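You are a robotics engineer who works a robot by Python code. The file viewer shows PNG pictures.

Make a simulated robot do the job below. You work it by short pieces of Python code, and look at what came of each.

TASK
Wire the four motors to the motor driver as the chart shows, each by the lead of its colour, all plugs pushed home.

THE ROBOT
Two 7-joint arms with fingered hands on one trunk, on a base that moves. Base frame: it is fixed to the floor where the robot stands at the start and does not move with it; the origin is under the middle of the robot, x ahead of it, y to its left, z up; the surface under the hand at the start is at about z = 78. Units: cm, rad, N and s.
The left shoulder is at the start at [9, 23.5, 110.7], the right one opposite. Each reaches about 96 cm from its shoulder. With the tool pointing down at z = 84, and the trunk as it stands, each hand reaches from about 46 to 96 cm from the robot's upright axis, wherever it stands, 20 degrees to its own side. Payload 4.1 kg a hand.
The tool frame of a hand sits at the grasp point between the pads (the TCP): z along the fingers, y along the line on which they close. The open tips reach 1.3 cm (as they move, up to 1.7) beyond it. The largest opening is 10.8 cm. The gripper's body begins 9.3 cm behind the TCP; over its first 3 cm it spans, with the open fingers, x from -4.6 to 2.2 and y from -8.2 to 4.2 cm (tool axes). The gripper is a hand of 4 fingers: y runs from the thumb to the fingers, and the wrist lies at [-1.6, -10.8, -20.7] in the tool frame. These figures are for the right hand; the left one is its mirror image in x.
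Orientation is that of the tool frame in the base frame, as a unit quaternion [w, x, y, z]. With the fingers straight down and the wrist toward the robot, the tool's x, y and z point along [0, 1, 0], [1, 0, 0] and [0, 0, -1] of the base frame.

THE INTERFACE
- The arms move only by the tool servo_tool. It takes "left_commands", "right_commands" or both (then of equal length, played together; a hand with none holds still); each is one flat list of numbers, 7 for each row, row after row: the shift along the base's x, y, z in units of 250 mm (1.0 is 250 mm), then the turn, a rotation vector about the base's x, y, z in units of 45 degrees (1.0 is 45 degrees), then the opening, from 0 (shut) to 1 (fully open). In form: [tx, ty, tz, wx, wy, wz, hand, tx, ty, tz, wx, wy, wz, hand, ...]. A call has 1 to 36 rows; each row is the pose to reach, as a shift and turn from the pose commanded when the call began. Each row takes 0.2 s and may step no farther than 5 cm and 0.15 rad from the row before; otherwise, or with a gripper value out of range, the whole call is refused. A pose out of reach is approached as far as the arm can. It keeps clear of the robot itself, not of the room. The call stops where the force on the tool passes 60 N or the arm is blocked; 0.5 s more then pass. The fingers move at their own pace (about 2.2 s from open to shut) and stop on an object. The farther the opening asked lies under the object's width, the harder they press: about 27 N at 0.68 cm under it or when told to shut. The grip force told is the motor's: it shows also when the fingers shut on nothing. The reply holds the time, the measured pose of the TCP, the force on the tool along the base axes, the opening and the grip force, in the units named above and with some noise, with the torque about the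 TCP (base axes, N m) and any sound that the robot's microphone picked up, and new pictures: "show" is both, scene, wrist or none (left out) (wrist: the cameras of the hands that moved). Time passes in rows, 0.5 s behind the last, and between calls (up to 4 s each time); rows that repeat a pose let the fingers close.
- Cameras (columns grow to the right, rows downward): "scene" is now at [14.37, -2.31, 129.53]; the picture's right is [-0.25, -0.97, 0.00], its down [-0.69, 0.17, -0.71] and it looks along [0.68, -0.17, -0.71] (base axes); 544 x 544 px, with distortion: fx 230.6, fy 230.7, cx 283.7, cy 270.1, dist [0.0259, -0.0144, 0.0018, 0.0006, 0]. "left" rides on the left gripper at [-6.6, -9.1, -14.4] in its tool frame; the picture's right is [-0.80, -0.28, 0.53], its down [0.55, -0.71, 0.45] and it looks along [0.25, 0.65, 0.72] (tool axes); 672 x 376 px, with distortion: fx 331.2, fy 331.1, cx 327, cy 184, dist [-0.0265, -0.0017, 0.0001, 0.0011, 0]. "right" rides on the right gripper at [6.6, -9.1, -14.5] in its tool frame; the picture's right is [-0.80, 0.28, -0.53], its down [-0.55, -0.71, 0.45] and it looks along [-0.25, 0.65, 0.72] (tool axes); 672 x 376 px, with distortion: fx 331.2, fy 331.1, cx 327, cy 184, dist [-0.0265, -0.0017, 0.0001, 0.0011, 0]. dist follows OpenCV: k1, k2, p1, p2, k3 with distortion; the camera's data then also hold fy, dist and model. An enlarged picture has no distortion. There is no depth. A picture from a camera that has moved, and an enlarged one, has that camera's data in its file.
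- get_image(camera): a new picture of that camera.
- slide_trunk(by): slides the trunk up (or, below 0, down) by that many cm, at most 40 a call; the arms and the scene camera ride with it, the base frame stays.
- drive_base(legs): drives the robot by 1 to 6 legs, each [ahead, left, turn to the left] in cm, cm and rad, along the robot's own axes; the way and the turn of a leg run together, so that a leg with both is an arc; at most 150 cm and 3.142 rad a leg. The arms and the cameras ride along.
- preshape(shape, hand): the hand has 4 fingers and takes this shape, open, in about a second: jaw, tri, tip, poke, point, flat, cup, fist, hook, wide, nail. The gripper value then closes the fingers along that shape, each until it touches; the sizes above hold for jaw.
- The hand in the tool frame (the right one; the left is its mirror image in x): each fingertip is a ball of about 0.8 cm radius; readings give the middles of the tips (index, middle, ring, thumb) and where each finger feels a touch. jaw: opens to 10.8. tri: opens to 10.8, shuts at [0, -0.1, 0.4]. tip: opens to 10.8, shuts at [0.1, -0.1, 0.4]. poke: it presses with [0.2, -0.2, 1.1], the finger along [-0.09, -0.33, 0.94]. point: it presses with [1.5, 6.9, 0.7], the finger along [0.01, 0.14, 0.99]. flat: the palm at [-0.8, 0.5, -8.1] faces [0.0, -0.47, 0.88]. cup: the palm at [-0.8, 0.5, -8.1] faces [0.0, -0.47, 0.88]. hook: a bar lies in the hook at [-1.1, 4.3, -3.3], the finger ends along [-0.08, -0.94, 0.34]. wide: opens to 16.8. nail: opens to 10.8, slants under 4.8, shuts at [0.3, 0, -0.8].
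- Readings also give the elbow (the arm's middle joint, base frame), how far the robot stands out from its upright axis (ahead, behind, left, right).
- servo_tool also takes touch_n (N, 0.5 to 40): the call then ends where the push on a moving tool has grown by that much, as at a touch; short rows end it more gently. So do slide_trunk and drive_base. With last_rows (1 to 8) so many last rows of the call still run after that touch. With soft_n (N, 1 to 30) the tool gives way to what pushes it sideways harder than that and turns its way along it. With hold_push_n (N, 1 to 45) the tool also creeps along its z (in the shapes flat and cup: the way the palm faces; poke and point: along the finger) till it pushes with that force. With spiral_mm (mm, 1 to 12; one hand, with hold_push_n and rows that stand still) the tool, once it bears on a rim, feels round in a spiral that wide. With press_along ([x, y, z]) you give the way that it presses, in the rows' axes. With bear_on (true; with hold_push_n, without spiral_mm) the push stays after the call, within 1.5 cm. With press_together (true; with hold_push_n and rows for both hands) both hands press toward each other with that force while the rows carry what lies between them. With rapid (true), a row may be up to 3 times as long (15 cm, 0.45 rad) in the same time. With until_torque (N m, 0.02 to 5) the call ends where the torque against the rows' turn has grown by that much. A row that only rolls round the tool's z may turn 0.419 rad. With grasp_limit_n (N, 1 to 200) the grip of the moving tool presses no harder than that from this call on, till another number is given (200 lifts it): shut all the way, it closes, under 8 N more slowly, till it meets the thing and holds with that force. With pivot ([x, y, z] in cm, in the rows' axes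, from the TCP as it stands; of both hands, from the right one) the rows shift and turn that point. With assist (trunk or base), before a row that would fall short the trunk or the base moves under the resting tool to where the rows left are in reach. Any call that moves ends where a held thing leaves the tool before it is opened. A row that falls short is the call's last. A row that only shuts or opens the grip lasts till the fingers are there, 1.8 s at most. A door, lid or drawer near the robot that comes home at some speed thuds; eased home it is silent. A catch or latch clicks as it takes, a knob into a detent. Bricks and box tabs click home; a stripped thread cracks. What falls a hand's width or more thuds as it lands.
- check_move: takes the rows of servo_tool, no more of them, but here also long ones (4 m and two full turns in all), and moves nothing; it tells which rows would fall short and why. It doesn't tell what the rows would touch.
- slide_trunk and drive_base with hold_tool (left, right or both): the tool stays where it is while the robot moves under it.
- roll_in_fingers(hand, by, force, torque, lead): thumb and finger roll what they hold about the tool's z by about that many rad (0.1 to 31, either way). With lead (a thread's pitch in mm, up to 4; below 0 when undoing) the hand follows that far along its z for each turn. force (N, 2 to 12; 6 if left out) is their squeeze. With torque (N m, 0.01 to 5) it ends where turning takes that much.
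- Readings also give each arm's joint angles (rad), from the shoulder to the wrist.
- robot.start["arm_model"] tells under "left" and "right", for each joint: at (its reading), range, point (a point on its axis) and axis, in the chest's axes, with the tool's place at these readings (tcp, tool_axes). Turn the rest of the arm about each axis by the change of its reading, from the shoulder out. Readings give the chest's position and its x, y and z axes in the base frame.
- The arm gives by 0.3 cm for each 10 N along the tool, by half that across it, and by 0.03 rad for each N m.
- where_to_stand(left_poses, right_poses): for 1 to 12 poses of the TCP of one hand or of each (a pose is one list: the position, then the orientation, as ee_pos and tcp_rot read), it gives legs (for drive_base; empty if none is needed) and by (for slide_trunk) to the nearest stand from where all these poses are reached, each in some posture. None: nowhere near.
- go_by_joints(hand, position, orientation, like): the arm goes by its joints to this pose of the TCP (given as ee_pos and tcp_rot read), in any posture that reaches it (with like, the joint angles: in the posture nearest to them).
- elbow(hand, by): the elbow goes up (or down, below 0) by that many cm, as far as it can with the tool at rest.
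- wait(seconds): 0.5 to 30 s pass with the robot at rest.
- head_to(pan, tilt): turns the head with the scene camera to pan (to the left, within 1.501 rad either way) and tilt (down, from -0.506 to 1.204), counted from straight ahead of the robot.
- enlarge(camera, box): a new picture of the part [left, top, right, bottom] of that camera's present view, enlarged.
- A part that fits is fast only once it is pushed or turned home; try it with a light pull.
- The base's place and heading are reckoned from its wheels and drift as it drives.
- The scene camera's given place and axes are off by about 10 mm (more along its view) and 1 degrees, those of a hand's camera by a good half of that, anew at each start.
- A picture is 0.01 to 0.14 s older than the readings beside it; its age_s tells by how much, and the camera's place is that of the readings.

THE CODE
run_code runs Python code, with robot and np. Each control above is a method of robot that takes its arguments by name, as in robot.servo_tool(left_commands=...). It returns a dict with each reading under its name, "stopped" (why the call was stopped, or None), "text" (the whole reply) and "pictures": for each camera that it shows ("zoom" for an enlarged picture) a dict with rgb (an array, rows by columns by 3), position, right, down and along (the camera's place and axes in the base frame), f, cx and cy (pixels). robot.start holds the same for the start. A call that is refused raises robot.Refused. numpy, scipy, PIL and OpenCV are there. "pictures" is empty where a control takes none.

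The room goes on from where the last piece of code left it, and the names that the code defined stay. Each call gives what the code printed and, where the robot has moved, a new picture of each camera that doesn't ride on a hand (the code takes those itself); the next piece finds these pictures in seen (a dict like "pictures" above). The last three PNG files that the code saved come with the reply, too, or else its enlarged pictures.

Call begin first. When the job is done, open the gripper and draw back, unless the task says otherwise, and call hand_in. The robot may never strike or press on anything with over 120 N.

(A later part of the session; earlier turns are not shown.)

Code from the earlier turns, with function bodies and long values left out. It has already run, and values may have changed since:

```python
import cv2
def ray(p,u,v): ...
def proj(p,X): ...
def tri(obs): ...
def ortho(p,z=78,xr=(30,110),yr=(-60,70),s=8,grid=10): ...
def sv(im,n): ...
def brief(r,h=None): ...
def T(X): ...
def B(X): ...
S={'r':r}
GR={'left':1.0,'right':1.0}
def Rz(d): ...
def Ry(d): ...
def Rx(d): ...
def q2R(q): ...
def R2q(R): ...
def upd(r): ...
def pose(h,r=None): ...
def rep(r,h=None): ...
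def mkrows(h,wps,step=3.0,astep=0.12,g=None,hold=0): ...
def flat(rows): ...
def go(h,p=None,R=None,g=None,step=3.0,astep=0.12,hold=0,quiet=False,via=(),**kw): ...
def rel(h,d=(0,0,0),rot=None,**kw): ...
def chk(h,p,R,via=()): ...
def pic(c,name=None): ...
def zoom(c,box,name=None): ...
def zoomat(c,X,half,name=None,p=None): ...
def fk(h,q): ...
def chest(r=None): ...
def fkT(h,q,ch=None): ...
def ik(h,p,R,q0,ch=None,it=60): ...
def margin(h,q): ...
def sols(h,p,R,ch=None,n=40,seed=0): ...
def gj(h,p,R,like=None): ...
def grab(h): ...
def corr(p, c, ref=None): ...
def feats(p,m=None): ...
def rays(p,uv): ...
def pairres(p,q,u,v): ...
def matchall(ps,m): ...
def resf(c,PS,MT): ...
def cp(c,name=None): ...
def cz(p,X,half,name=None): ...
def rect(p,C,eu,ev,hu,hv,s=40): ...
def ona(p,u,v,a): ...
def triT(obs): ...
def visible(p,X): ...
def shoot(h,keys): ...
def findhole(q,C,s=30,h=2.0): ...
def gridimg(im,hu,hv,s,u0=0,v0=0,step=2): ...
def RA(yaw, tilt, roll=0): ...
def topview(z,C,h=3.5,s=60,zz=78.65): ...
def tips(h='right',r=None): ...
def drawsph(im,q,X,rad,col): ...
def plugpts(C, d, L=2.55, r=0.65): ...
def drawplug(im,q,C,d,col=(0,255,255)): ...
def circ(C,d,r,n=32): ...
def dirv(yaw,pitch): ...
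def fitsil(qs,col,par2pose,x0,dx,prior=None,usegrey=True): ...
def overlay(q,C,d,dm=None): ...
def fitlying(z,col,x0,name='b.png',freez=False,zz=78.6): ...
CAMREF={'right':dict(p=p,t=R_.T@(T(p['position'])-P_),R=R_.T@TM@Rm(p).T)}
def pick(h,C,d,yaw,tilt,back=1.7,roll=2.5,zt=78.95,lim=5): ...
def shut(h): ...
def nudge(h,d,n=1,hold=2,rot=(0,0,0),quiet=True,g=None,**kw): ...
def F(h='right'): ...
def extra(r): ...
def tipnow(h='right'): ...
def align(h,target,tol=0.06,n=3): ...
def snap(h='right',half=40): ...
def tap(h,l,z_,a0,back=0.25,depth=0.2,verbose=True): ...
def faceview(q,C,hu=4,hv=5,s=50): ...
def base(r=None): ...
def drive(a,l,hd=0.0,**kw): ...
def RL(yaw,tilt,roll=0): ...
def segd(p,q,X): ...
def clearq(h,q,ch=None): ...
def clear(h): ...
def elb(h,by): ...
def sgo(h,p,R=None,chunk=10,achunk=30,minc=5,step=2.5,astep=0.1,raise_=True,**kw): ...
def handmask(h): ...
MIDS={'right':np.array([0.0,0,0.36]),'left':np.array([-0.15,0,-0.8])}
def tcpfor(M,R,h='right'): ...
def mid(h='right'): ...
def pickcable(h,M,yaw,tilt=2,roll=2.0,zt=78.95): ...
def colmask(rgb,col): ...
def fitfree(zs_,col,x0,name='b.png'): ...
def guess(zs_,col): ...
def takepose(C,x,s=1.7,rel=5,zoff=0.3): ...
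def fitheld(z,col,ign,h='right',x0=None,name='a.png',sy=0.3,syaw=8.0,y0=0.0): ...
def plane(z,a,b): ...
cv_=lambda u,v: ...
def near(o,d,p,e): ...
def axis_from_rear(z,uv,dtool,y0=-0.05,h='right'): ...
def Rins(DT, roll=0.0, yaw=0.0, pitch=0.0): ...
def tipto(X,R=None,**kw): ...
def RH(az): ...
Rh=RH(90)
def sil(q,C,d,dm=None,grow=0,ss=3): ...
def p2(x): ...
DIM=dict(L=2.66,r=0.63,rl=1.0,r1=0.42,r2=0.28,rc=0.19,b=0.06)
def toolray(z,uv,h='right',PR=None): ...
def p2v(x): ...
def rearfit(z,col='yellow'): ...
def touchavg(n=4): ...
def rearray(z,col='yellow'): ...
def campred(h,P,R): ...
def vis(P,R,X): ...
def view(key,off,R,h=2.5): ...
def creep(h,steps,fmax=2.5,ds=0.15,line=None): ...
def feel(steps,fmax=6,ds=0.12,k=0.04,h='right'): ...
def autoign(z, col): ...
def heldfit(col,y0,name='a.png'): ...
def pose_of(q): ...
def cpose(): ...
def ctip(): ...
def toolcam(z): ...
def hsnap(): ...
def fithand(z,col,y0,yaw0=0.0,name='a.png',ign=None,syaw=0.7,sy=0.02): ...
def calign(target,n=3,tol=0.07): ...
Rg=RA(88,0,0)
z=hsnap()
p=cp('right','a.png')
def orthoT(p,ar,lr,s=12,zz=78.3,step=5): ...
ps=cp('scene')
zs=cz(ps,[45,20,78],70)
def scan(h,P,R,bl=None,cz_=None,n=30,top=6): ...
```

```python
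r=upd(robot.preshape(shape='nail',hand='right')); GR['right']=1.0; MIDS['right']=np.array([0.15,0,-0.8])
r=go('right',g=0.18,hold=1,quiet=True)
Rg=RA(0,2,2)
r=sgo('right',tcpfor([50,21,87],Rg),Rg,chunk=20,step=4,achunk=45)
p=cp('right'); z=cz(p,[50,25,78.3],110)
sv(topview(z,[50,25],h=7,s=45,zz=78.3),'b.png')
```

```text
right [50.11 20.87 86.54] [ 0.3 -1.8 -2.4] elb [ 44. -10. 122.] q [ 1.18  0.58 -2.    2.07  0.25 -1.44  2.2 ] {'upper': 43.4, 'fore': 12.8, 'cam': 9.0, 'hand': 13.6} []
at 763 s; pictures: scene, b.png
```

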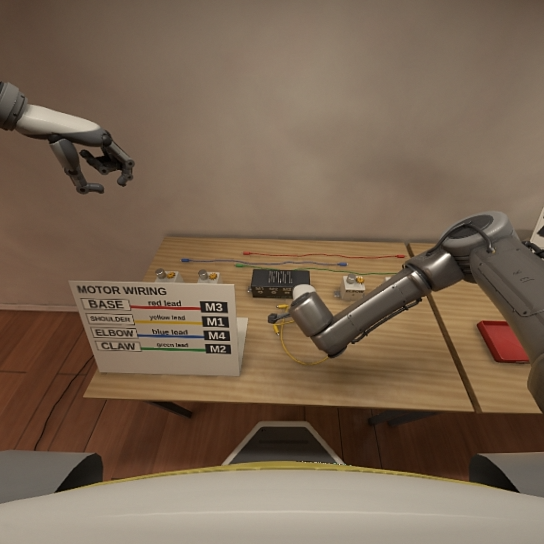

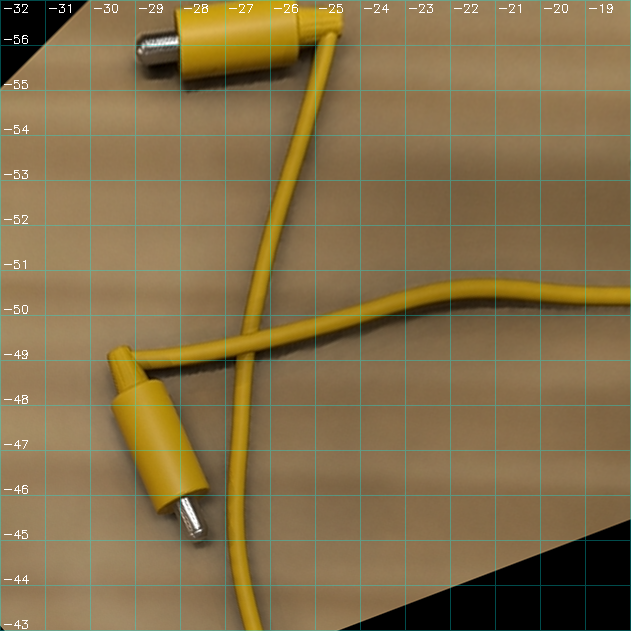

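```python
pickcable('right',[50.5,21.0],0)
r=nudge('right',[0,-1,5],n=5,hold=1)
z=snap('right',90); sv(z['rgb'],'a.png')
Rg=RA(-50,2,2)
r=go('right',tcpfor([44,-2,84],Rg),Rg,step=1.5,astep=0.08,via=[(tcpfor([48,10,84],RA(-20,2,2)),RA(-20,2,2))])
p=cp('right','b.png')
```

```text
stopped: stopped in row 7 (right hand): the force on the tool changed by as much as was asked; the commanded pose now lies on the row's line, as far along as the tool got t 768.8
  right P [50.42 20.5  78.15] ypr [-0.2 -2.1 -1.9] F [ 0.2 -0.   0.2] Tq [0.   0.   0.03] w 2.06 g 0.2 elb [ 42.  -9. 117.]
  >> right_touch: [-, -, -, [0.65, -1.37, -0.03]]
  >> right joints allow a turn about the tool's z of: [1.396, -6.283]
  >> stopped in row 7 (right hand): the force on the tool changed by as much as was asked; the commanded pose now lies on the row's line, as far along as the tool got
[50.392 20.681 78.944] [[52.151 20.674 78.998]
 [48.58  20.66  78.97 ]] {'upper': 41.0, 'fore': 11.5, 'cam': 7.8, 'hand': 13.9}
stopped: None t 771.3
  right P [50.45 20.66 78.14] ypr [-0.1 -2.2 -1.9] F [ 0.5 -1.   4.6] Tq [ 0.05  0.02 -0.01] w 0.01 g 5.4 elb [ 42.  -9. 117.]
  >> left_mean force: [-0.11, 0.24, 0.02]
  >> right_mean force: [0.74, -0.47, 3.21]
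  >> right_touch: [[0.67, 0.43, 0.23], -, -, -]
  >> right joints allow a turn about the tool's z of: [1.396, -6.283]
[50.418 20.837 78.934] [[0.24, 0.78, -0.76], [-0.82, -0.4, -6.13], [-2.72, -0.54, -6.94], [0.28, -0.63, -0.8]]
stopped: None t 776.7
  right P [44.01 -2.14 83.2 ] ypr [-50.   -2.2  -2.4] F [-0.  -0.9 -0.2] Tq [ 0.02 -0.02  0.01] w 0.01 g 4.9 elb [ 34. -24. 119.]
  >> right joints allow a turn about the tool's z of: [0.524, -6.283]
at 777 s; pictures: scene, a.png, b.png
```

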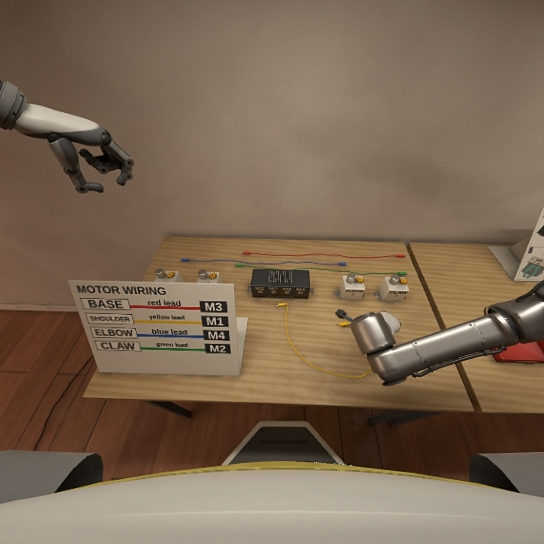

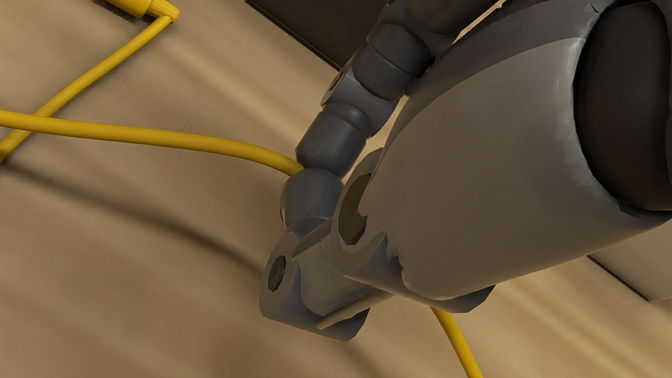

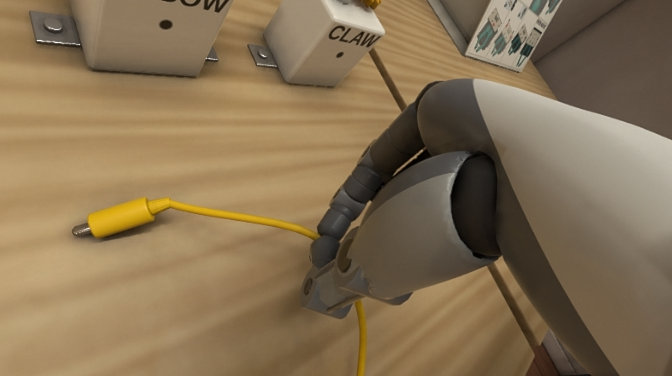

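```python
def putdown(h,M,R):
    go(h,tcpfor([M[0],M[1],81],R,h),R,step=1.5,quiet=True)
    r=go(h,tcpfor([M[0],M[1],78.6],R,h),R,step=0.4,touch_n=2.5,quiet=True)
    go(h,g=0.2,hold=2,quiet=True); rel(h,[0,0,5],step=1.5,quiet=True)
putdown('right',[43,-6],Rg)
r=sgo('right',[48,-8,100],RA(20,0,0),chunk=25,step=4,achunk=45)
r=upd(robot.preshape(shape='tri',hand='right')); GR['right']=1.0; MIDS['right']=np.array([0,0,0.3])
r=go('right',g=0.25,hold=1,quiet=True,grasp_limit_n=6)
r=drive(-2,7,0.03)
ps=cp('scene'); zs=cz(ps,[45,10,78],70)
sv(orthoT(zs,(22,66),(-15,42)),'b.png')
```

```text
stopped: stopped in row 6 (right hand): the force on the tool changed by as much as was asked; the commanded pose now lies on the row's line, as far along as the tool got t 780.3
  right P [42.98 -6.07 78.15] ypr [-49.9  -1.9  -2. ] F [0.8 0.5 1.7] Tq [-0.   -0.04 -0.01] w 0.01 g 5.0 elb [ 32. -26. 118.]
  >> right_touch: [[0.68, 0.39, 0.25], -, -, -]
  >> right joints allow a turn about the tool's z of: [0.873, -1.745]
  >> stopped in row 6 (right hand): the force on the tool changed by as much as was asked; the commanded pose now lies on the row's line, as far along as the tool got
right [ 48.12  -7.98 100.22] [20.  -0.  -0.2] elb [ 21. -35. 141.] q [ 1.3   1.63 -2.12  2.35  0.05 -0.54  1.6 ] {'upper': 59.9, 'fore': 46.9, 'cam': 43.4, 'hand': 42.6} []
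stopped: None t 793.4
  left P [ 52.43  42.09 126.47] ypr [-50.6   0.2   0.1] F [-0.4  0.9  0.8] Tq [ 0.02 -0.02  0.01] w 2.33 g 0.0 elb [ 16.  65. 149.]
  right P [ 45.64 -25.79 100.09] ypr [19.4  0.1  0.4] F [0.5 0.1 0. ] Tq [-0.    0.01  0.02] w 2.84 g 0.1 elb [ 19. -52. 141.]
base [-2.127  6.883  0.016]
at 793 s; pictures: scene, b.png
```

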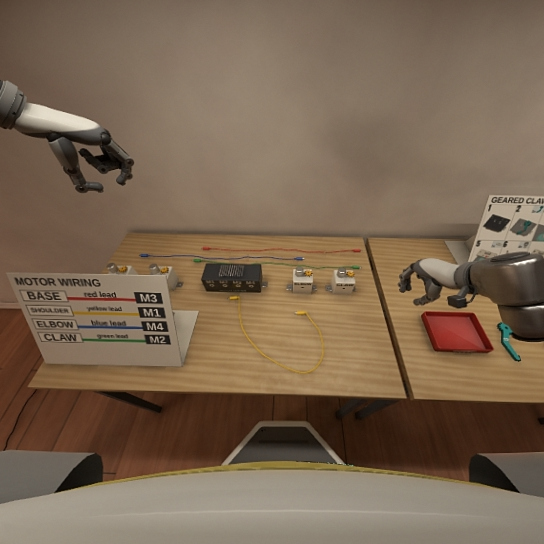

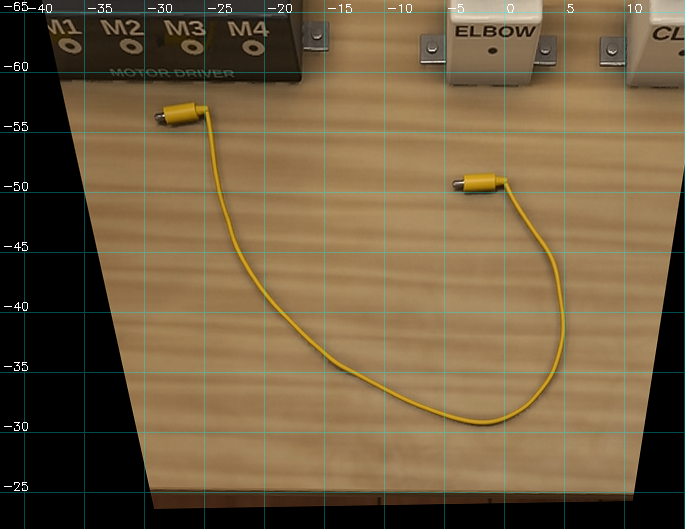

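```python
def findcable(h,col,M,zz=78.25,rad=1.3,name='b.png'):
    p=cp(h); z=cz(p,[M[0],M[1],zz],70); s=50; H=4
    im=rect(z,[M[0],M[1],zz],[0,-1,0],[-1,0,0],H,H,s); m,_=colmask(im,col)
    vv,uu=np.nonzero(m); pts=np.stack([M[0]-(vv/s-H),M[1]-(uu/s-H)],1); c=np.array(M[:2],float)
    c=pts[np.argmin(np.linalg.norm(pts-c,axis=1))]
    for i in range(2):
        sel=pts[np.linalg.norm(pts-c,axis=1)<rad]; c=sel.mean(0)
    w,v=np.linalg.eigh(np.cov(sel.T)); ang=np.degrees(np.arctan2(v[1,1],v[0,1]))
    im=gridimg(im,H,H,s,-M[1],-M[0],1); cv2.circle(im,(int((M[1]-c[1]+H)*s),int((M[0]-c[0]+H)*s)),6,(255,0,255),2)
    if name: sv(im,name)
    print('cable at',c,'dir',round(ang,1),'width',round(float(np.sqrt(12*w[0])),2)); return c,ang
def nearang(a,ref): return ref+((a-ref+90)%180-90)
r=sgo('left',[50,16,104],RL(-60,0),chunk=15,step=4)
Rg=RL(-57,2,2)
r=sgo('left',tcpfor([48,-3,85],Rg,'left'),Rg,step=3)
c,ang=findcable('left','yellow',[47.2,-2.4])
```

```text
left [ 49.96  15.91 104.11] [-59.8   0.2  -0.1] elb [ 38.  46. 151.] q [ 1.93  0.87 -2.41  1.95 -1.02 -0.05  2.87] {'upper': 38.4, 'fore': 15.9, 'cam': 22.4, 'hand': 17.0} []
left [48.12 -3.06 84.1 ] [-57.1  -1.9   1.8] elb [ 45.  28. 131.] q [ 1.54  0.25 -2.35  1.66 -0.19 -0.52  2.21] {'upper': 20.5, 'fore': 16.9, 'cam': 35.2, 'hand': 26.9} []
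cable at [47.145 -2.297] dir -145.2 width 0.49
at 802 s; pictures: scene, b.png
```

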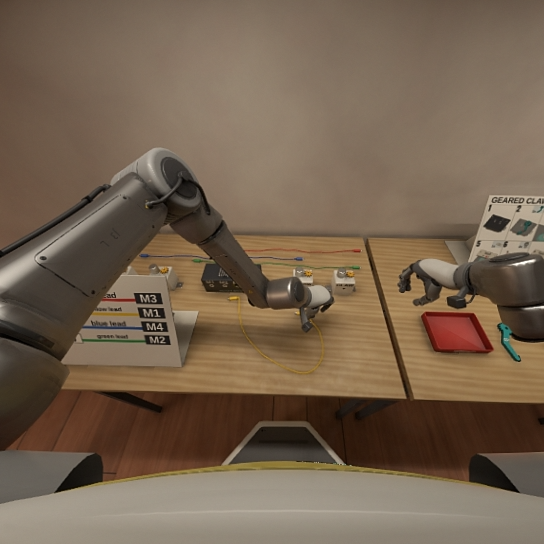

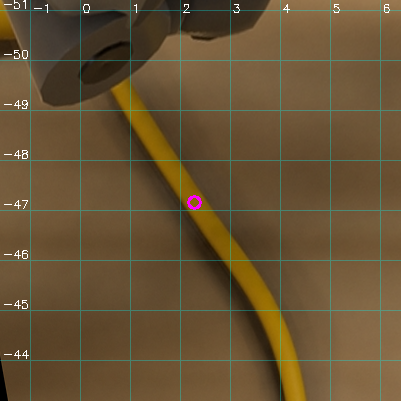

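```python
pickcable('left',c,nearang(ang,33)-90)
r=nudge('left',[0,0,5],n=5,hold=0)
RGIVE=RL(-94,6,17)
r=sgo('left',[42,0,98.4],RGIVE,step=1.5,astep=0.08,chunk=20,achunk=50)
r=sgo('right',[46,-16,95],Rh,chunk=20,achunk=50,step=3)
def hangfit(zs_,col,G,name='b.png'):
    x,e=fitsil(zs_,col,p2v,list(G),[.03,.03,.03],usegrey=False); print('hang',x,round(e,1))
    if name: sv(np.hstack([overlay(z,*p2v(x)) for z in zs_]),name)
    return x
def roughhang(col,G):
    upd(robot.wait(seconds=1.0)); p=cp('right'); z=cz(p,np.array(G)+[0,0,1.3],55)
    m,_=colmask(z['rgb'],col); dt_=cv2.distanceTransform(m,cv2.DIST_L2,5); w=np.clip(dt_-0.8*dt_.max(),0,None)
    yy,xx=np.mgrid[:m.shape[0],:m.shape[1]]; o,d=[T(v) for v in ray(z,(w*xx).sum()/w.sum(),(w*yy).sum()/w.sum())]
    dist=np.linalg.norm(np.array(G)+[0,0,1.3]-o); X=o+d*dist-[0,0,1.33]
    return hangfit([z],col,X)
r=sgo('right',[45,-7,92],Rh)
G=roughhang('yellow',[46,0.3,94.8])
```

```text
stopped: stopped in row 7 (left hand): the force on the tool changed by as much as was asked; the commanded pose now lies on the row's line, as far along as the tool got t 807.2
  left P [47.19 -2.17 78.1 ] ypr [-55.3  -1.8   2. ] F [-0.9  0.5  0.8] Tq [ 0.   -0.01  0.01] w 2.02 g 0.1 elb [ 43.  30. 124.]
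  >> left_touch: [-, -, -, [-0.6, -1.4, 0.0]]
  >> left joints allow a turn about the tool's z of: [2.269, -2.618]
  >> stopped in row 7 (left hand): the force on the tool changed by as much as was asked; the commanded pose now lies on the row's line, as far along as the tool got
[47.03  -2.247 78.894] [[48.002 -3.847 78.958]
 [46.025 -0.728 78.908]] {'upper': 13.6, 'fore': 11.8, 'cam': 34.2, 'hand': 25.8}
stopped: None t 809.5
  left P [47.24 -2.29 78.2 ] ypr [-55.3  -1.9   2. ] F [0.3 0.9 5.1] Tq [-0.03  0.03  0.  ] w 0.0 g 4.7 elb [ 43.  30. 123.]
  >> left_mean force: [0.25, -0.91, 3.85]
  >> left_touch: [[-0.72, 0.34, 0.2], -, -, [-0.69, -0.21, 0.04]]
  >> right_mean force: [0.02, -0.22, 0.08]
  >> left joints allow a turn about the tool's z of: [2.269, -2.618]
[47.075 -2.368 78.994] [[-0.3, 0.69, -0.68], [0.96, -0.35, -5.88], [2.74, -0.65, -6.64], [-0.23, -0.57, -0.84]]
left [41.95 -0.02 98.29] [-95.8 -16.8   6.3] elb [ 41.  46. 131.] q [ 1.35  0.72 -1.9   1.9  -0.74  0.01  1.83] {'upper': 18.9, 'fore': 12.5, 'cam': 25.2, 'hand': 20.1} []
right [ 46.01 -15.9   94.99] [-0.1 -0.2 90.2] elb [  6. -46. 109.] q [-0.05  0.93 -0.72  1.66  0.1   0.64  2.1 ] {'upper': 72.6, 'fore': 67.3, 'cam': 68.1, 'hand': 57.5} []
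right [44.92 -6.9  92.07] [-0.2 -0.3 89.5] elb [  6. -41. 104.] q [-0.04  0.76 -0.78  1.69  0.05  0.48  2.  ] {'upper': 71.1, 'fore': 58.3, 'cam': 59.0, 'hand': 48.6} []
hang [46.413 -0.571 93.96 ] 2.8
at 821 s; pictures: scene, b.png
```

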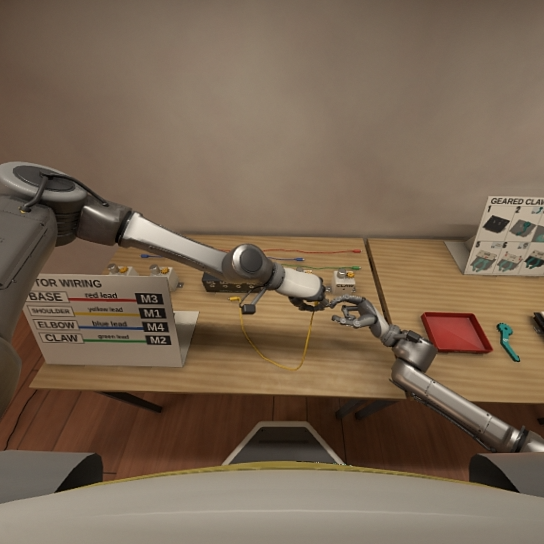

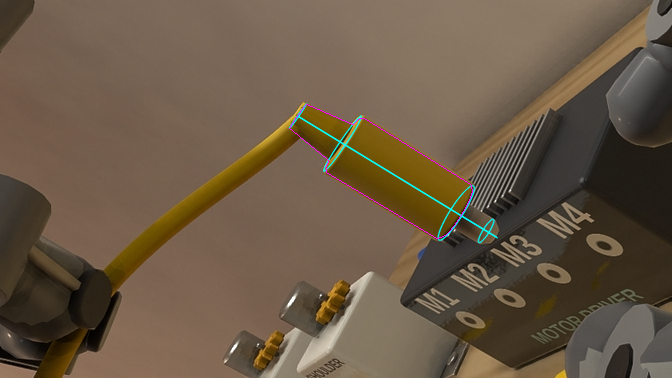

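```python
def cgo(P,R=None,n=3,tol=0.06):
    for i in range(n):
        e=np.array(P)-cpose()[0]
        if np.linalg.norm(e)<tol: break
        nudge('right',e,n=max(1,int(np.linalg.norm(e)/0.7)+1),hold=2)
    print('at',cpose()[0],'want',np.array(P))
FR=np.array([-1.42,-0.1,0.33])   # front centre in the tool frame
def take(col,G,R=None):
    R=Rh if R is None else R
    zs_=[]
    for off in ([-1.0,-2.0,-3.0],[-2.3,2.0,-3.5]):
        go('right',np.array(G)-R@FR+R@np.array(off),R,step=1.5,hold=1,quiet=True); upd(robot.wait(seconds=0.7))
        zs_.append(cz(cp('right'),np.array(G)+[0,0,1.5],45))
    G=hangfit(zs_,col,G,name=None); [hangfit([z],col,G,name=None) for z in zs_]
    Pg=G-R@FR
    go('right',Pg,R,step=0.7,hold=1,quiet=True,via=[(Pg-R[:,2]*3,R)]); cgo(Pg)
    return G,Pg
def ckhand(col):
    z=hsnap()
    def p2(x): return np.array(x[:3]),np.array([-1.,0,0]),DIM
    m,_=colmask(z['rgb'],col); gr=np.zeros_like(m); gr[:,385:]=1
    old=globals()['colmask']; globals()['colmask']=lambda rgb,c:(m,gr)
    try: x,e=fitsil([z],col,p2,list(FR),[.03,.03,.03])
    finally: globals()['colmask']=old
    o=CAMREF['right']['t']; xr=x+[DIM['L'],0,0]; X=o+(xr-o)*(FR[1]-o[1])/(xr[1]-o[1])-[DIM['L'],0,0]
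    print('front in tool: by size',x,'on y plane',X,round(e,1)); return x,X,overlay(z,*p2(x))
G,Pg=take('yellow',G)
x,X,im=ckhand('yellow'); sv(im,'a.png')
```

```text
hang [46.319 -0.767 93.918] 16.7
hang [46.19  -0.961 93.926] 4.4
hang [46.256 -0.941 94.008] 11.6
at [46.344 -1.061 95.353] want [46.419 -1.097 95.338]
front in tool: by size [-1.311 -0.261 -0.034] on y plane [-1.409 -0.1    0.226] 7.1
at 829 s; pictures: scene, a.png
```

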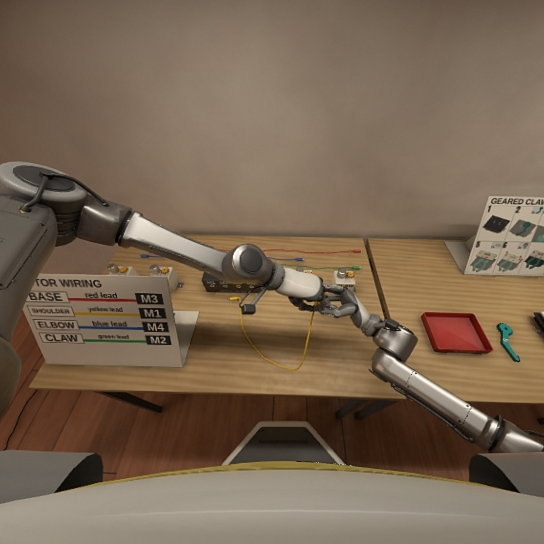

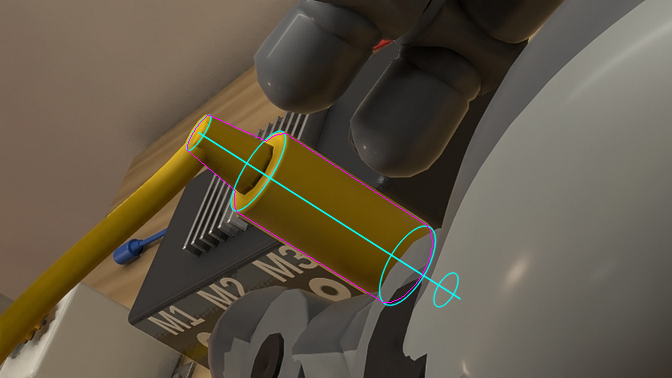

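```python
nudge('right',[-0.08,-0.27,0],hold=3); print(cpose()[0]); x,X,im=ckhand('yellow')
r=go('right',g=0.0,hold=5,grasp_limit_n=6,quiet=True); A=touchavg(3); z=hsnap(); sv(np.hstack([im,z['rgb']]),'a.png')
```

```text
[46.221 -1.272 95.354]
front in tool: by size [-1.353 -0.106  0.339] on y plane [-1.357 -0.1    0.348] 8.1
touch idx/mid/thumb [[0.95, 0.34, 0.29], [-0.93, 0.26, 0.24], [-0.03, -0.8, 0.14]] w 0.56 g 6.1
at 834 s; pictures: scene, a.png
```

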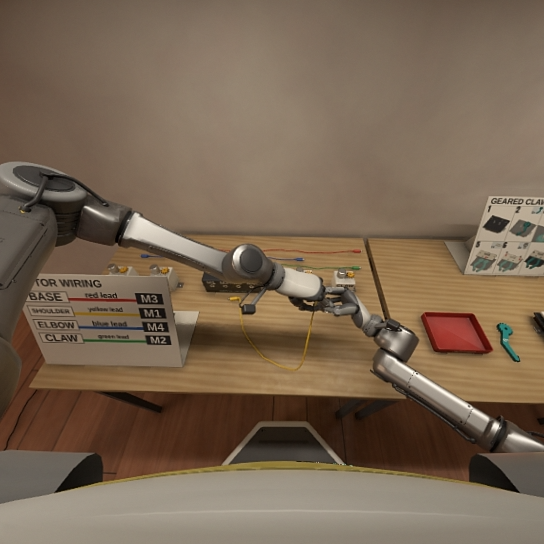

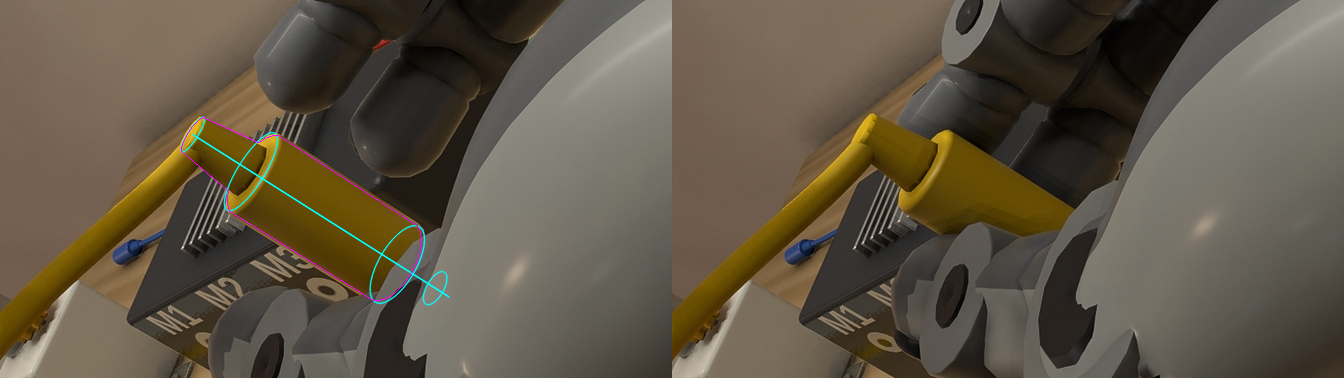

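```python
def regrip(dz,dy,col):
    go('right',g=0.25,hold=3,quiet=True); P,R=cpose()
    nudge('right',R@np.array([0,dy,-dz]),hold=3); upd(robot.wait(seconds=0.7)); print(R.T@(cpose()[0]-P)); x,X,im=ckhand(col)
    go('right',g=0.0,hold=5,grasp_limit_n=6,quiet=True); A=touchavg(3); z=hsnap(); sv(np.hstack([im,z['rgb']]),'a.png'); return A
A=regrip(0.25,-0.12,'yellow')
```

```text
[-0.053 -0.085 -0.19 ]
front in tool: by size [-1.369  0.145  0.724] on y plane [-1.225 -0.1    0.326] 8.2
touch idx/mid/thumb [[1.02, 0.58, 0.44], [-0.87, 0.49, 0.43], [-0.0, -0.81, 0.29]] w 0.92 g 5.9
at 842 s; pictures: scene, a.png
```

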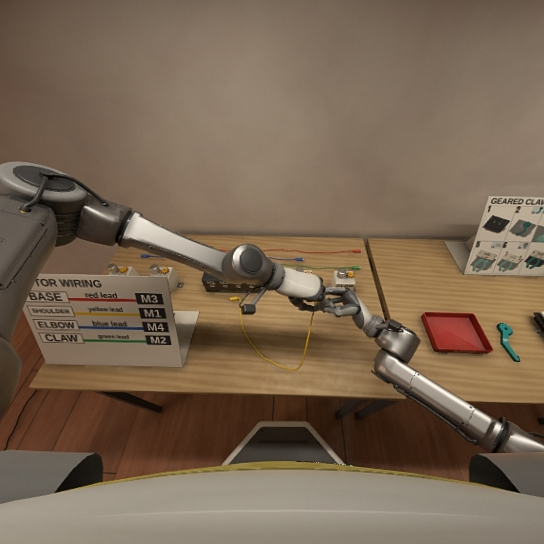

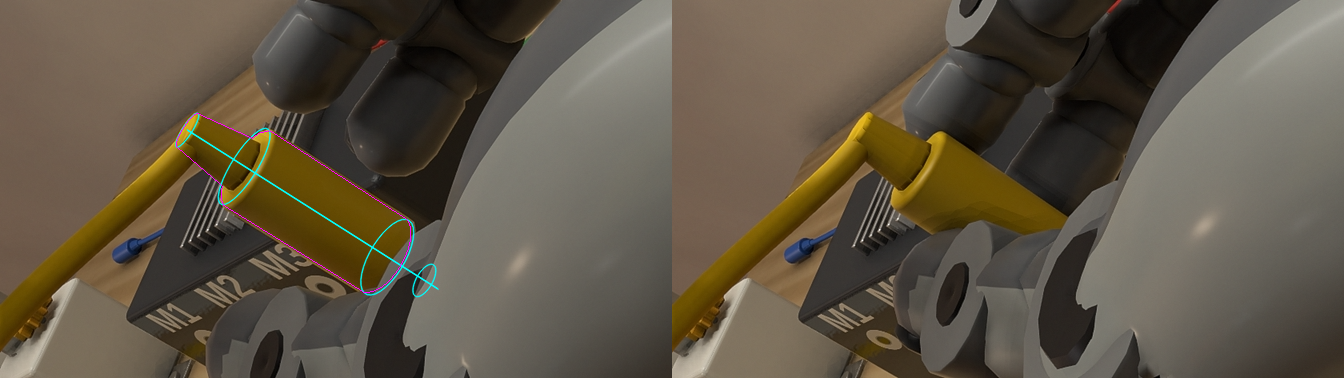

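```python
def handover_done():
    go('left',g=0.22,hold=2,quiet=True); rel('left',[-1,2,5],step=2,quiet=True)
    sgo('left',[52,base()[1]+35,126],RL(-50,0),chunk=25,achunk=45,step=4)
    sgo('right',[48,2,90],RA(90,0,0),achunk=45,astep=0.14)
handover_done()
r=drive(0,25,0.03)
IGNH=[[(205,240),(250,218),(290,200),(330,205),(360,214),(395,200),(450,155),(450,377),(180,377),(180,270)]]
A=touchavg(2); y0=(A[0,1]+A[1,1])/4+A[2,1]/2
TIP,DT=fithand(hsnap(),'yellow',y0); Ri=Rins(DT); print(DT)
V=[view('M1',[1,-11,8],RA(80,25,0)),view('M1',[-5,0.3,4],Ri),view('M1',[-5.5,1.2,0.3],Ri)]
print(triT([v[0] for v in V])); sv(np.hstack([v[1] for v in V]),'b.png')
```

```text
left [ 52.19  41.72 126.03] [-50.4  -0.1  -0.5] elb [ 16.  65. 151.] q [ 2.05  1.66 -2.15  1.79 -0.76  0.81  2.37] {'upper': 46.1, 'fore': 34.5, 'cam': 35.7, 'hand': 25.3} []
right [47.96  1.84 90.12] [89.9  0.1 -0. ] elb [ 40. -35. 129.] q [ 1.25  0.84 -1.85  1.66 -1.07  0.36  2.14] {'upper': 66.3, 'fore': 39.7, 'cam': 44.1, 'hand': 31.8} []
stopped: None t 855.5
  left P [ 54.57  59.77 125.81] ypr [-50.5   0.2  -0.3] F [-0.3 -1.3 -0.7] Tq [-0.03  0.01 -0.02] w 2.4 g 0.0 elb [ 18.  83. 151.]
  right P [50.14 19.95 90.  ] ypr [89.9  0.1  0.1] F [-0.   1.   0.1] Tq [-0.02 -0.02  0.  ] w 0.94 g 6.0 elb [ 42. -18. 129.]
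  >> right_touch: [[0.98, 0.61, 0.4], [-0.84, 0.48, 0.36], -, [0.0, -0.75, 0.34]]
base [ 0.243 25.102  0.015]
touch idx/mid/thumb [[0.96, 0.6, 0.47], [-0.88, 0.5, 0.4], [0.01, -0.66, 0.3]] w 0.94 g 6.4
fit [ 1.274 -0.057  0.485  0.012  2.012] err 2.9 tip [-2.173 -0.056  0.561]
[-0.999  0.     0.035]
right [58.64 24.03 90.05] [ 80.   0. -25.] elb [ 48.   0. 140.] q [ 1.72  0.43 -2.57  1.69 -0.7  -0.51  2.22] {'upper': 43.7, 'fore': 16.3, 'cam': 19.2, 'hand': 12.6} []
  hole [59.55  34.066 82.363]
right [52.12 35.12 87.17] [90.1 -0.1 -2.1] elb [ 47.  -2. 129.] q [ 1.41  0.42 -2.06  1.41 -0.73  0.17  2.08] {'upper': 38.6, 'fore': 7.5, 'cam': 10.7, 'hand': 5.0} []
  hole [59.55  34.159 82.559]
right [51.81 36.03 83.23] [90.1 -0.1 -2.1] elb [ 46.  -1. 125.] q [ 1.33  0.36 -2.04  1.31 -0.75  0.18  2.05] {'upper': 35.8, 'fore': 6.2, 'cam': 9.7, 'hand': 5.8} []
  hole [59.55  34.266 82.473]
(array([59.872, 34.39 , 82.091]), array([0.08, 0.05, 0.07]))
at 862 s; pictures: scene, a.png, b.png
```

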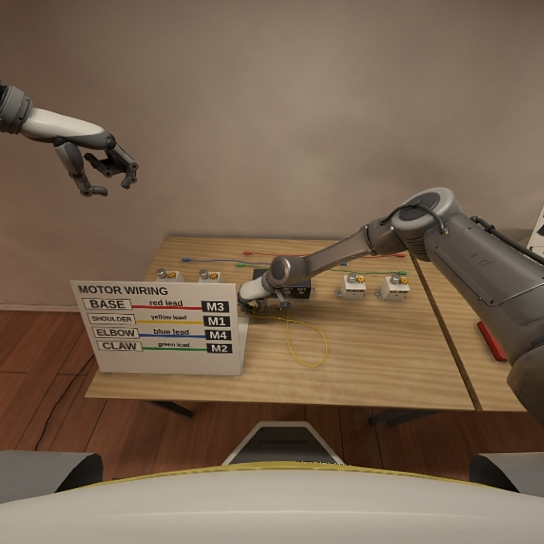

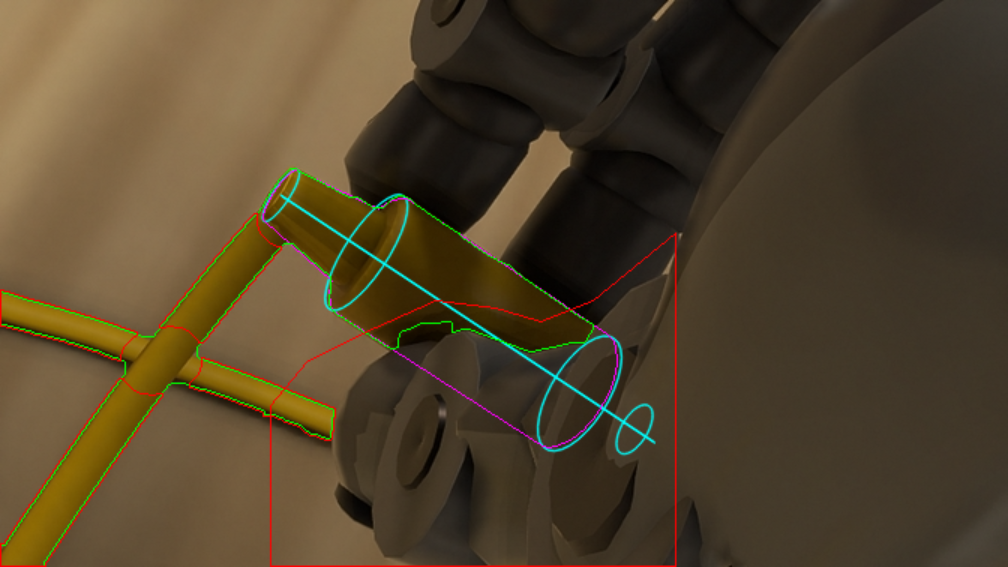

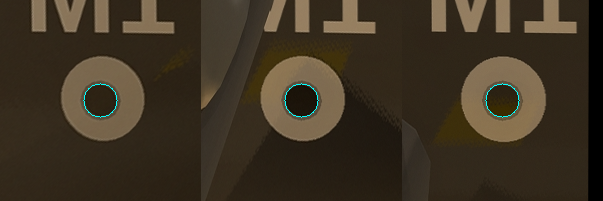

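```python
def holeat(a,obs):
    return np.mean([ona(z,u,v,a) for z,u,v in obs],0)
def touchface(a0,l,z_,fmax=2.0,back=0.7,ds=0.15,n=14):
    go('right',np.array([a0-back-0.2,l,z_])-Ri@TIP,Ri,step=1.0,hold=1,quiet=True); calign([a0-back,l,z_])
    for i in range(n):
        r=nudge('right',[ds,0,0],hold=3); f=F(); t=ctip(); print(t.round(2),f.round(1),r['right_gripper_width'],extra(r))
        if r['stopped']: return None
        if -f[0]>fmax: return t[0]+f[0]/17
OB=[v[0] for v in V[1:]]
go('right',hold=1,grasp_limit_n=10,quiet=True)
H0=holeat(59.7,OB); print(H0)
ac=touchface(59.55,H0[1]-0.7,H0[2]); print(ac,holeat(ac,OB),[ona(z,u,v,ac) for z,u,v in OB])
```

```text
[59.7   34.291 82.346]
tip [58.823 33.696 82.318]
[59.07 33.64 82.38] [-0.3 -0.2  0.2] 0.71 []
[59.15 33.63 82.29] [-0.1 -0.1  0.4] 0.8 []
[59.28 33.52 82.41] [ 0.  -0.2  0.2] 0.83 []
[59.42 33.56 82.41] [ 0.3  0.  -0.1] 0.92 []
[59.56 33.6  82.33] [ 0.1 -0.3 -0.2] 0.77 []
[59.73 33.58 82.33] [-2.1  0.1  0.1] 0.89 []
59.60812391590244 [59.608 34.243 82.45 ] [array([59.608, 34.192, 82.484]), array([59.608, 34.295, 82.416])]
at 875 s; pictures: scene
```

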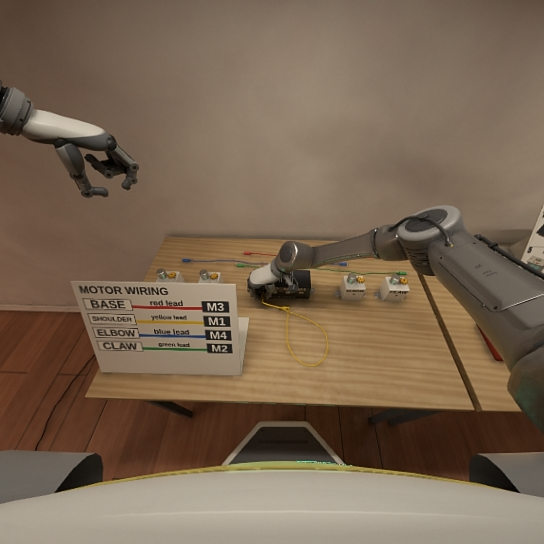

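```python
nudge('right',[0.04,0,82.45-ctip()[2]],hold=2)
def sweep(dl,n,dz=0.0):
    for i in range(n):
        r=nudge('right',[0,dl,dz],hold=3); f=F(); t=ctip(); print(t.round(2),f.round(1),r['right_gripper_width'],extra(r))
        if r['stopped']: break
sweep(0.13,10)
```

```text
[59.83 33.59 82.48] [-3.4 -0.6  0.4] 0.9 []
[59.69 33.72 82.52] [-1.6 -0.2 -0.1] 0.89 []
[59.66 34.01 82.46] [-1.1 -0.6 -0.1] 0.84 []
[59.7  34.11 82.43] [-1.  -0.3  0. ] 0.88 []
[59.76 34.28 82.47] [-2.1  0.1  0. ] 0.87 []
[59.91 34.31 82.37] [-0.9 -0.3 -0. ] 0.89 []
[59.87 34.53 82.46] [-0.6 -0.3 -0.2] 0.89 []
[59.82 34.58 82.47] [-0.8 -1.   0. ] 0.84 []
[59.77 34.86 82.39] [-2.9 -0.5 -0.1] 0.77 []
[59.79 34.79 82.38] [-3.  -0.7  0.1] 0.9 []
at 889 s; pictures: scene
```

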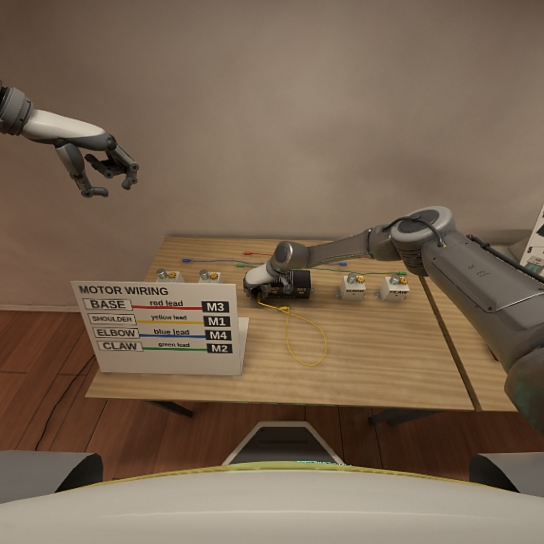

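```python
sweep(-0.14,3)
def feel(steps,fmax=6,ds=0.12,k=0.05,h='right'):
    f=F()
    for i in range(steps):
        lat=np.where(np.abs(f[1:])>0.6,np.clip(k*f[1:],-0.12,0.12),0)
        r=nudge(h,[ds,lat[0],lat[1]],hold=3); f=F(h); t=r.get(h+'_touch')
        print(ctip().round(2),f.round(1),r[h+'_gripper_width'],r[h+'_grip_force'],[x and x[2] for x in t] if t else None,extra(r))
        if -f[0]>fmax or r['stopped'] or not t or not t[3]: break
feel(8,5)
sv(hsnap()['rgb'],'a.png')
```

```text
[59.78 34.8  82.4 ] [-1.7  0.1 -0. ] 0.91 []
[59.55 34.73 82.42] [-1.7  0.2 -0.2] 0.9 []
[59.75 34.66 82.37] [-0.1  0.  -0.2] 0.89 []
[59.85 34.63 82.4 ] [-1.5 -0.4  0. ] 0.82 10.1 [0.46, 0.35, None, 0.33] []
[59.91 34.44 82.32] [-2.  -1.1 -0.3] 0.77 9.8 [0.34, 0.41, None, 0.32] []
[60.1  34.41 82.35] [-3.3  0.1  0. ] 0.85 10.3 [0.34, 0.37, None, 0.34] []
[60.18 34.52 82.36] [-4.3 -0.6 -0.4] 0.89 10.2 [0.38, 0.35, None, 0.34] []
[60.16 34.44 82.39] [-5.  -1.  -0.1] 0.9 10.0 [0.39, 0.42, None, 0.26] []
[60.28 34.49 82.43] [-7.  -0.2 -0.1] 0.8 9.9 [0.38, 0.43, None, 0.25] []
at 901 s; pictures: scene, a.png
```

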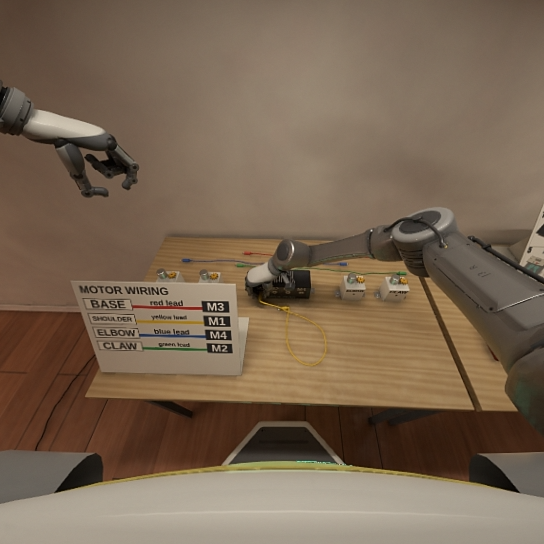

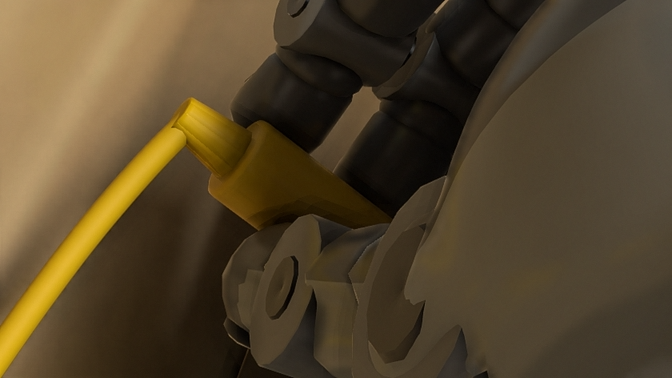

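```python
A=touchavg(2); y0=(A[0,1]+A[1,1])/4+A[2,1]/2
T2,D2=fithand(hsnap(),'yellow',y0,syaw=3); P,R=cpose(); print('tip',P+R@T2,'dir',R@D2,F())
```

```text
touch idx/mid/thumb [[1.01, 0.64, 0.36], [-0.89, 0.51, 0.38], [0.0, -0.7, 0.32]] w 0.8 g 9.6
fit [ 1.021 -0.068  0.5    1.313  9.844] err 4.2 tip [-1.893 -0.024  0.829]
tip [60.008 34.521 82.153] dir [ 0.99   0.019 -0.142] [-6.999 -0.329  0.08 ]
at 902 s; pictures: scene, a.png
```

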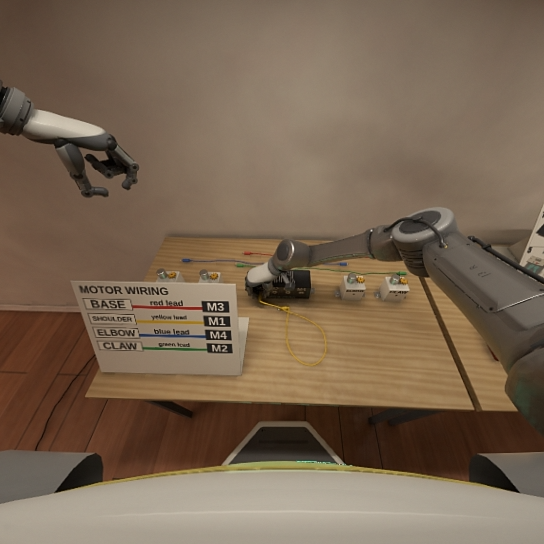

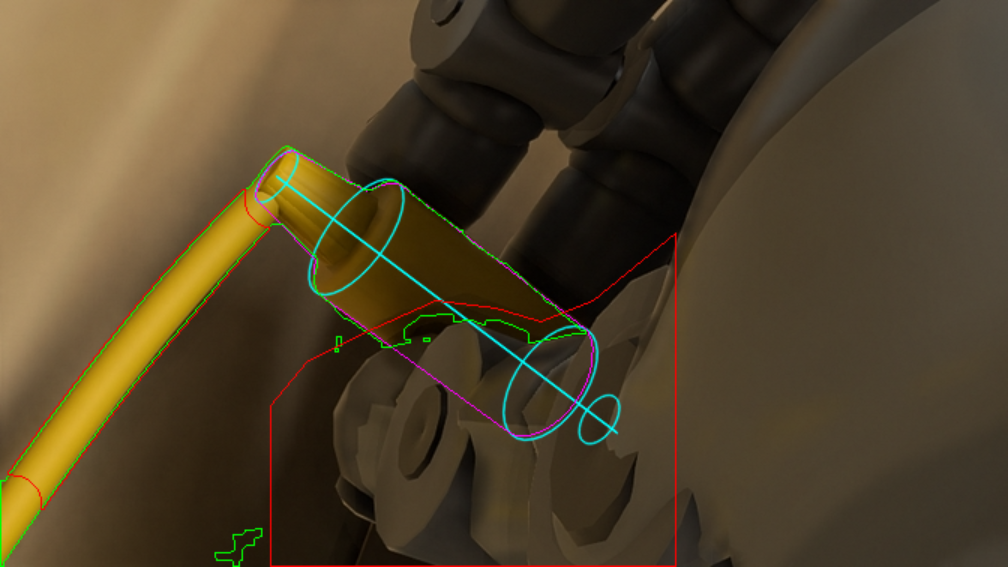

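```python
def state(col,name=None):
    r=S['r']; t=r.get('right_touch')
    if not t or not t[3] or not t[0]: print('touch',t); sv(hsnap()['rgb'],'a.png'); return None
    y0=-0.07
    import io,contextlib
    with contextlib.redirect_stdout(io.StringIO()): T2,D2=fithand(hsnap(),col,y0,syaw=3,name=name)
    P,R=cpose(); d=R@D2; tp=P+R@T2
    print('tip',tp.round(2),'yaw/pitch',np.degrees(np.arcsin(d[1:])).round(1),'tooltip',T2.round(2),'F',F().round(1),'g',r['right_grip_force'],[x and x[2] for x in t],extra(r)); return tp,d
for i in range(2):
    nudge('right',[0,0,-0.16],hold=3); state('yellow','a.png')
```

```text
tip [60.02 34.47 82.16] yaw/pitch [ 0.2 -5.9] tooltip [-1.93 -0.06  0.75] F [-6.4 -0.6  0.5] g 10.5 [0.4, 0.36, None, 0.33] []
tip [59.98 34.34 82.15] yaw/pitch [ 1.4 -5.1] tooltip [-1.92 -0.02  0.69] F [-6.4 -0.4  2. ] g 9.8 [0.37, 0.35, None, 0.3] []
at 905 s; pictures: scene, a.png
```

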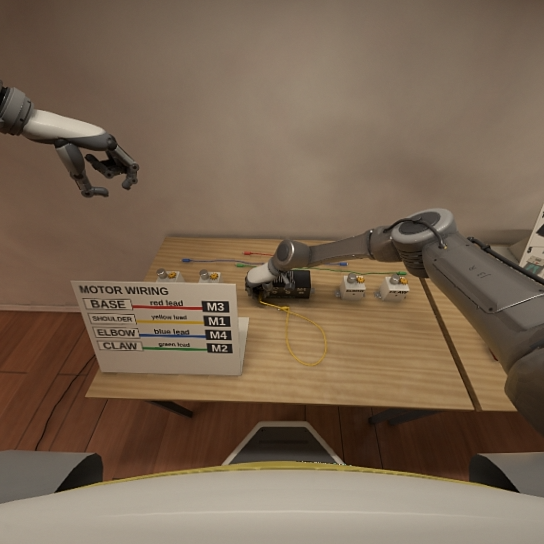

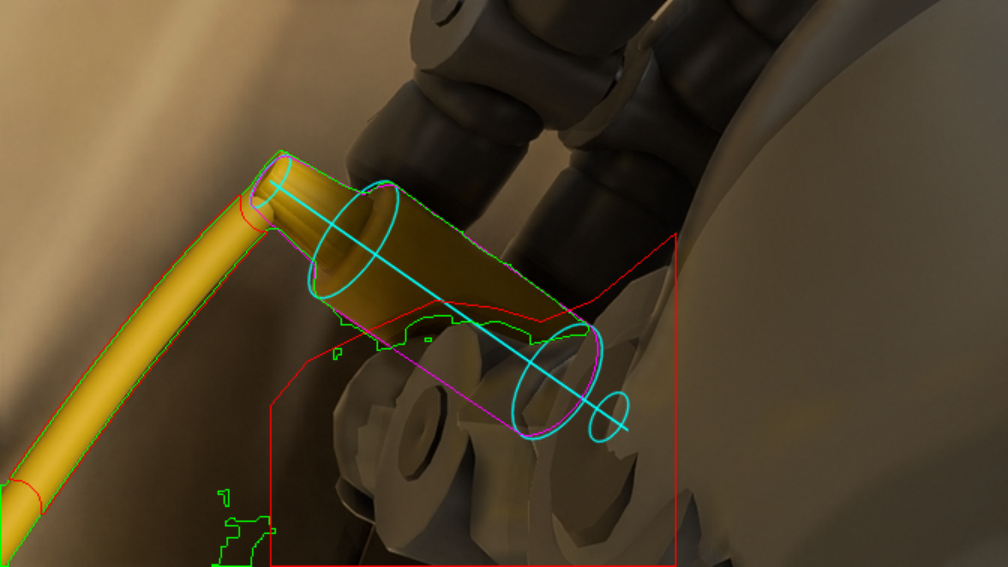

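```python
for i in range(6):
    nudge('right',[-0.14,0,0],hold=3); o=state('yellow','a.png')
    if F()[0]>1.0 or o is None or o[0][0]<59.85: break
```

```text
tip [60.   34.32 82.18] yaw/pitch [ 0.5 -3.7] tooltip [-1.95 -0.05  0.65] F [-5.1 -1.1  1.8] g 10.2 [0.35, 0.33, None, 0.32] []
tip [60.04 34.44 82.3 ] yaw/pitch [-0.  -0.9] tooltip [-2.   -0.07  0.54] F [-1.9  0.4  2.2] g 10.1 [0.4, 0.48, None, 0.33] []
tip [60.04 34.45 82.3 ] yaw/pitch [ 0.6 -1.1] tooltip [-2.02 -0.05  0.53] F [0.8 0.7 3. ] g 9.8 [0.42, 0.46, None, 0.32] []
tip [60.03 34.26 82.36] yaw/pitch [0.3 0.2] tooltip [-2.04 -0.05  0.48] F [2.4 0.5 2.5] g 9.9 [0.45, 0.37, -2.97, 0.34] []
at 910 s; pictures: scene, a.png
```

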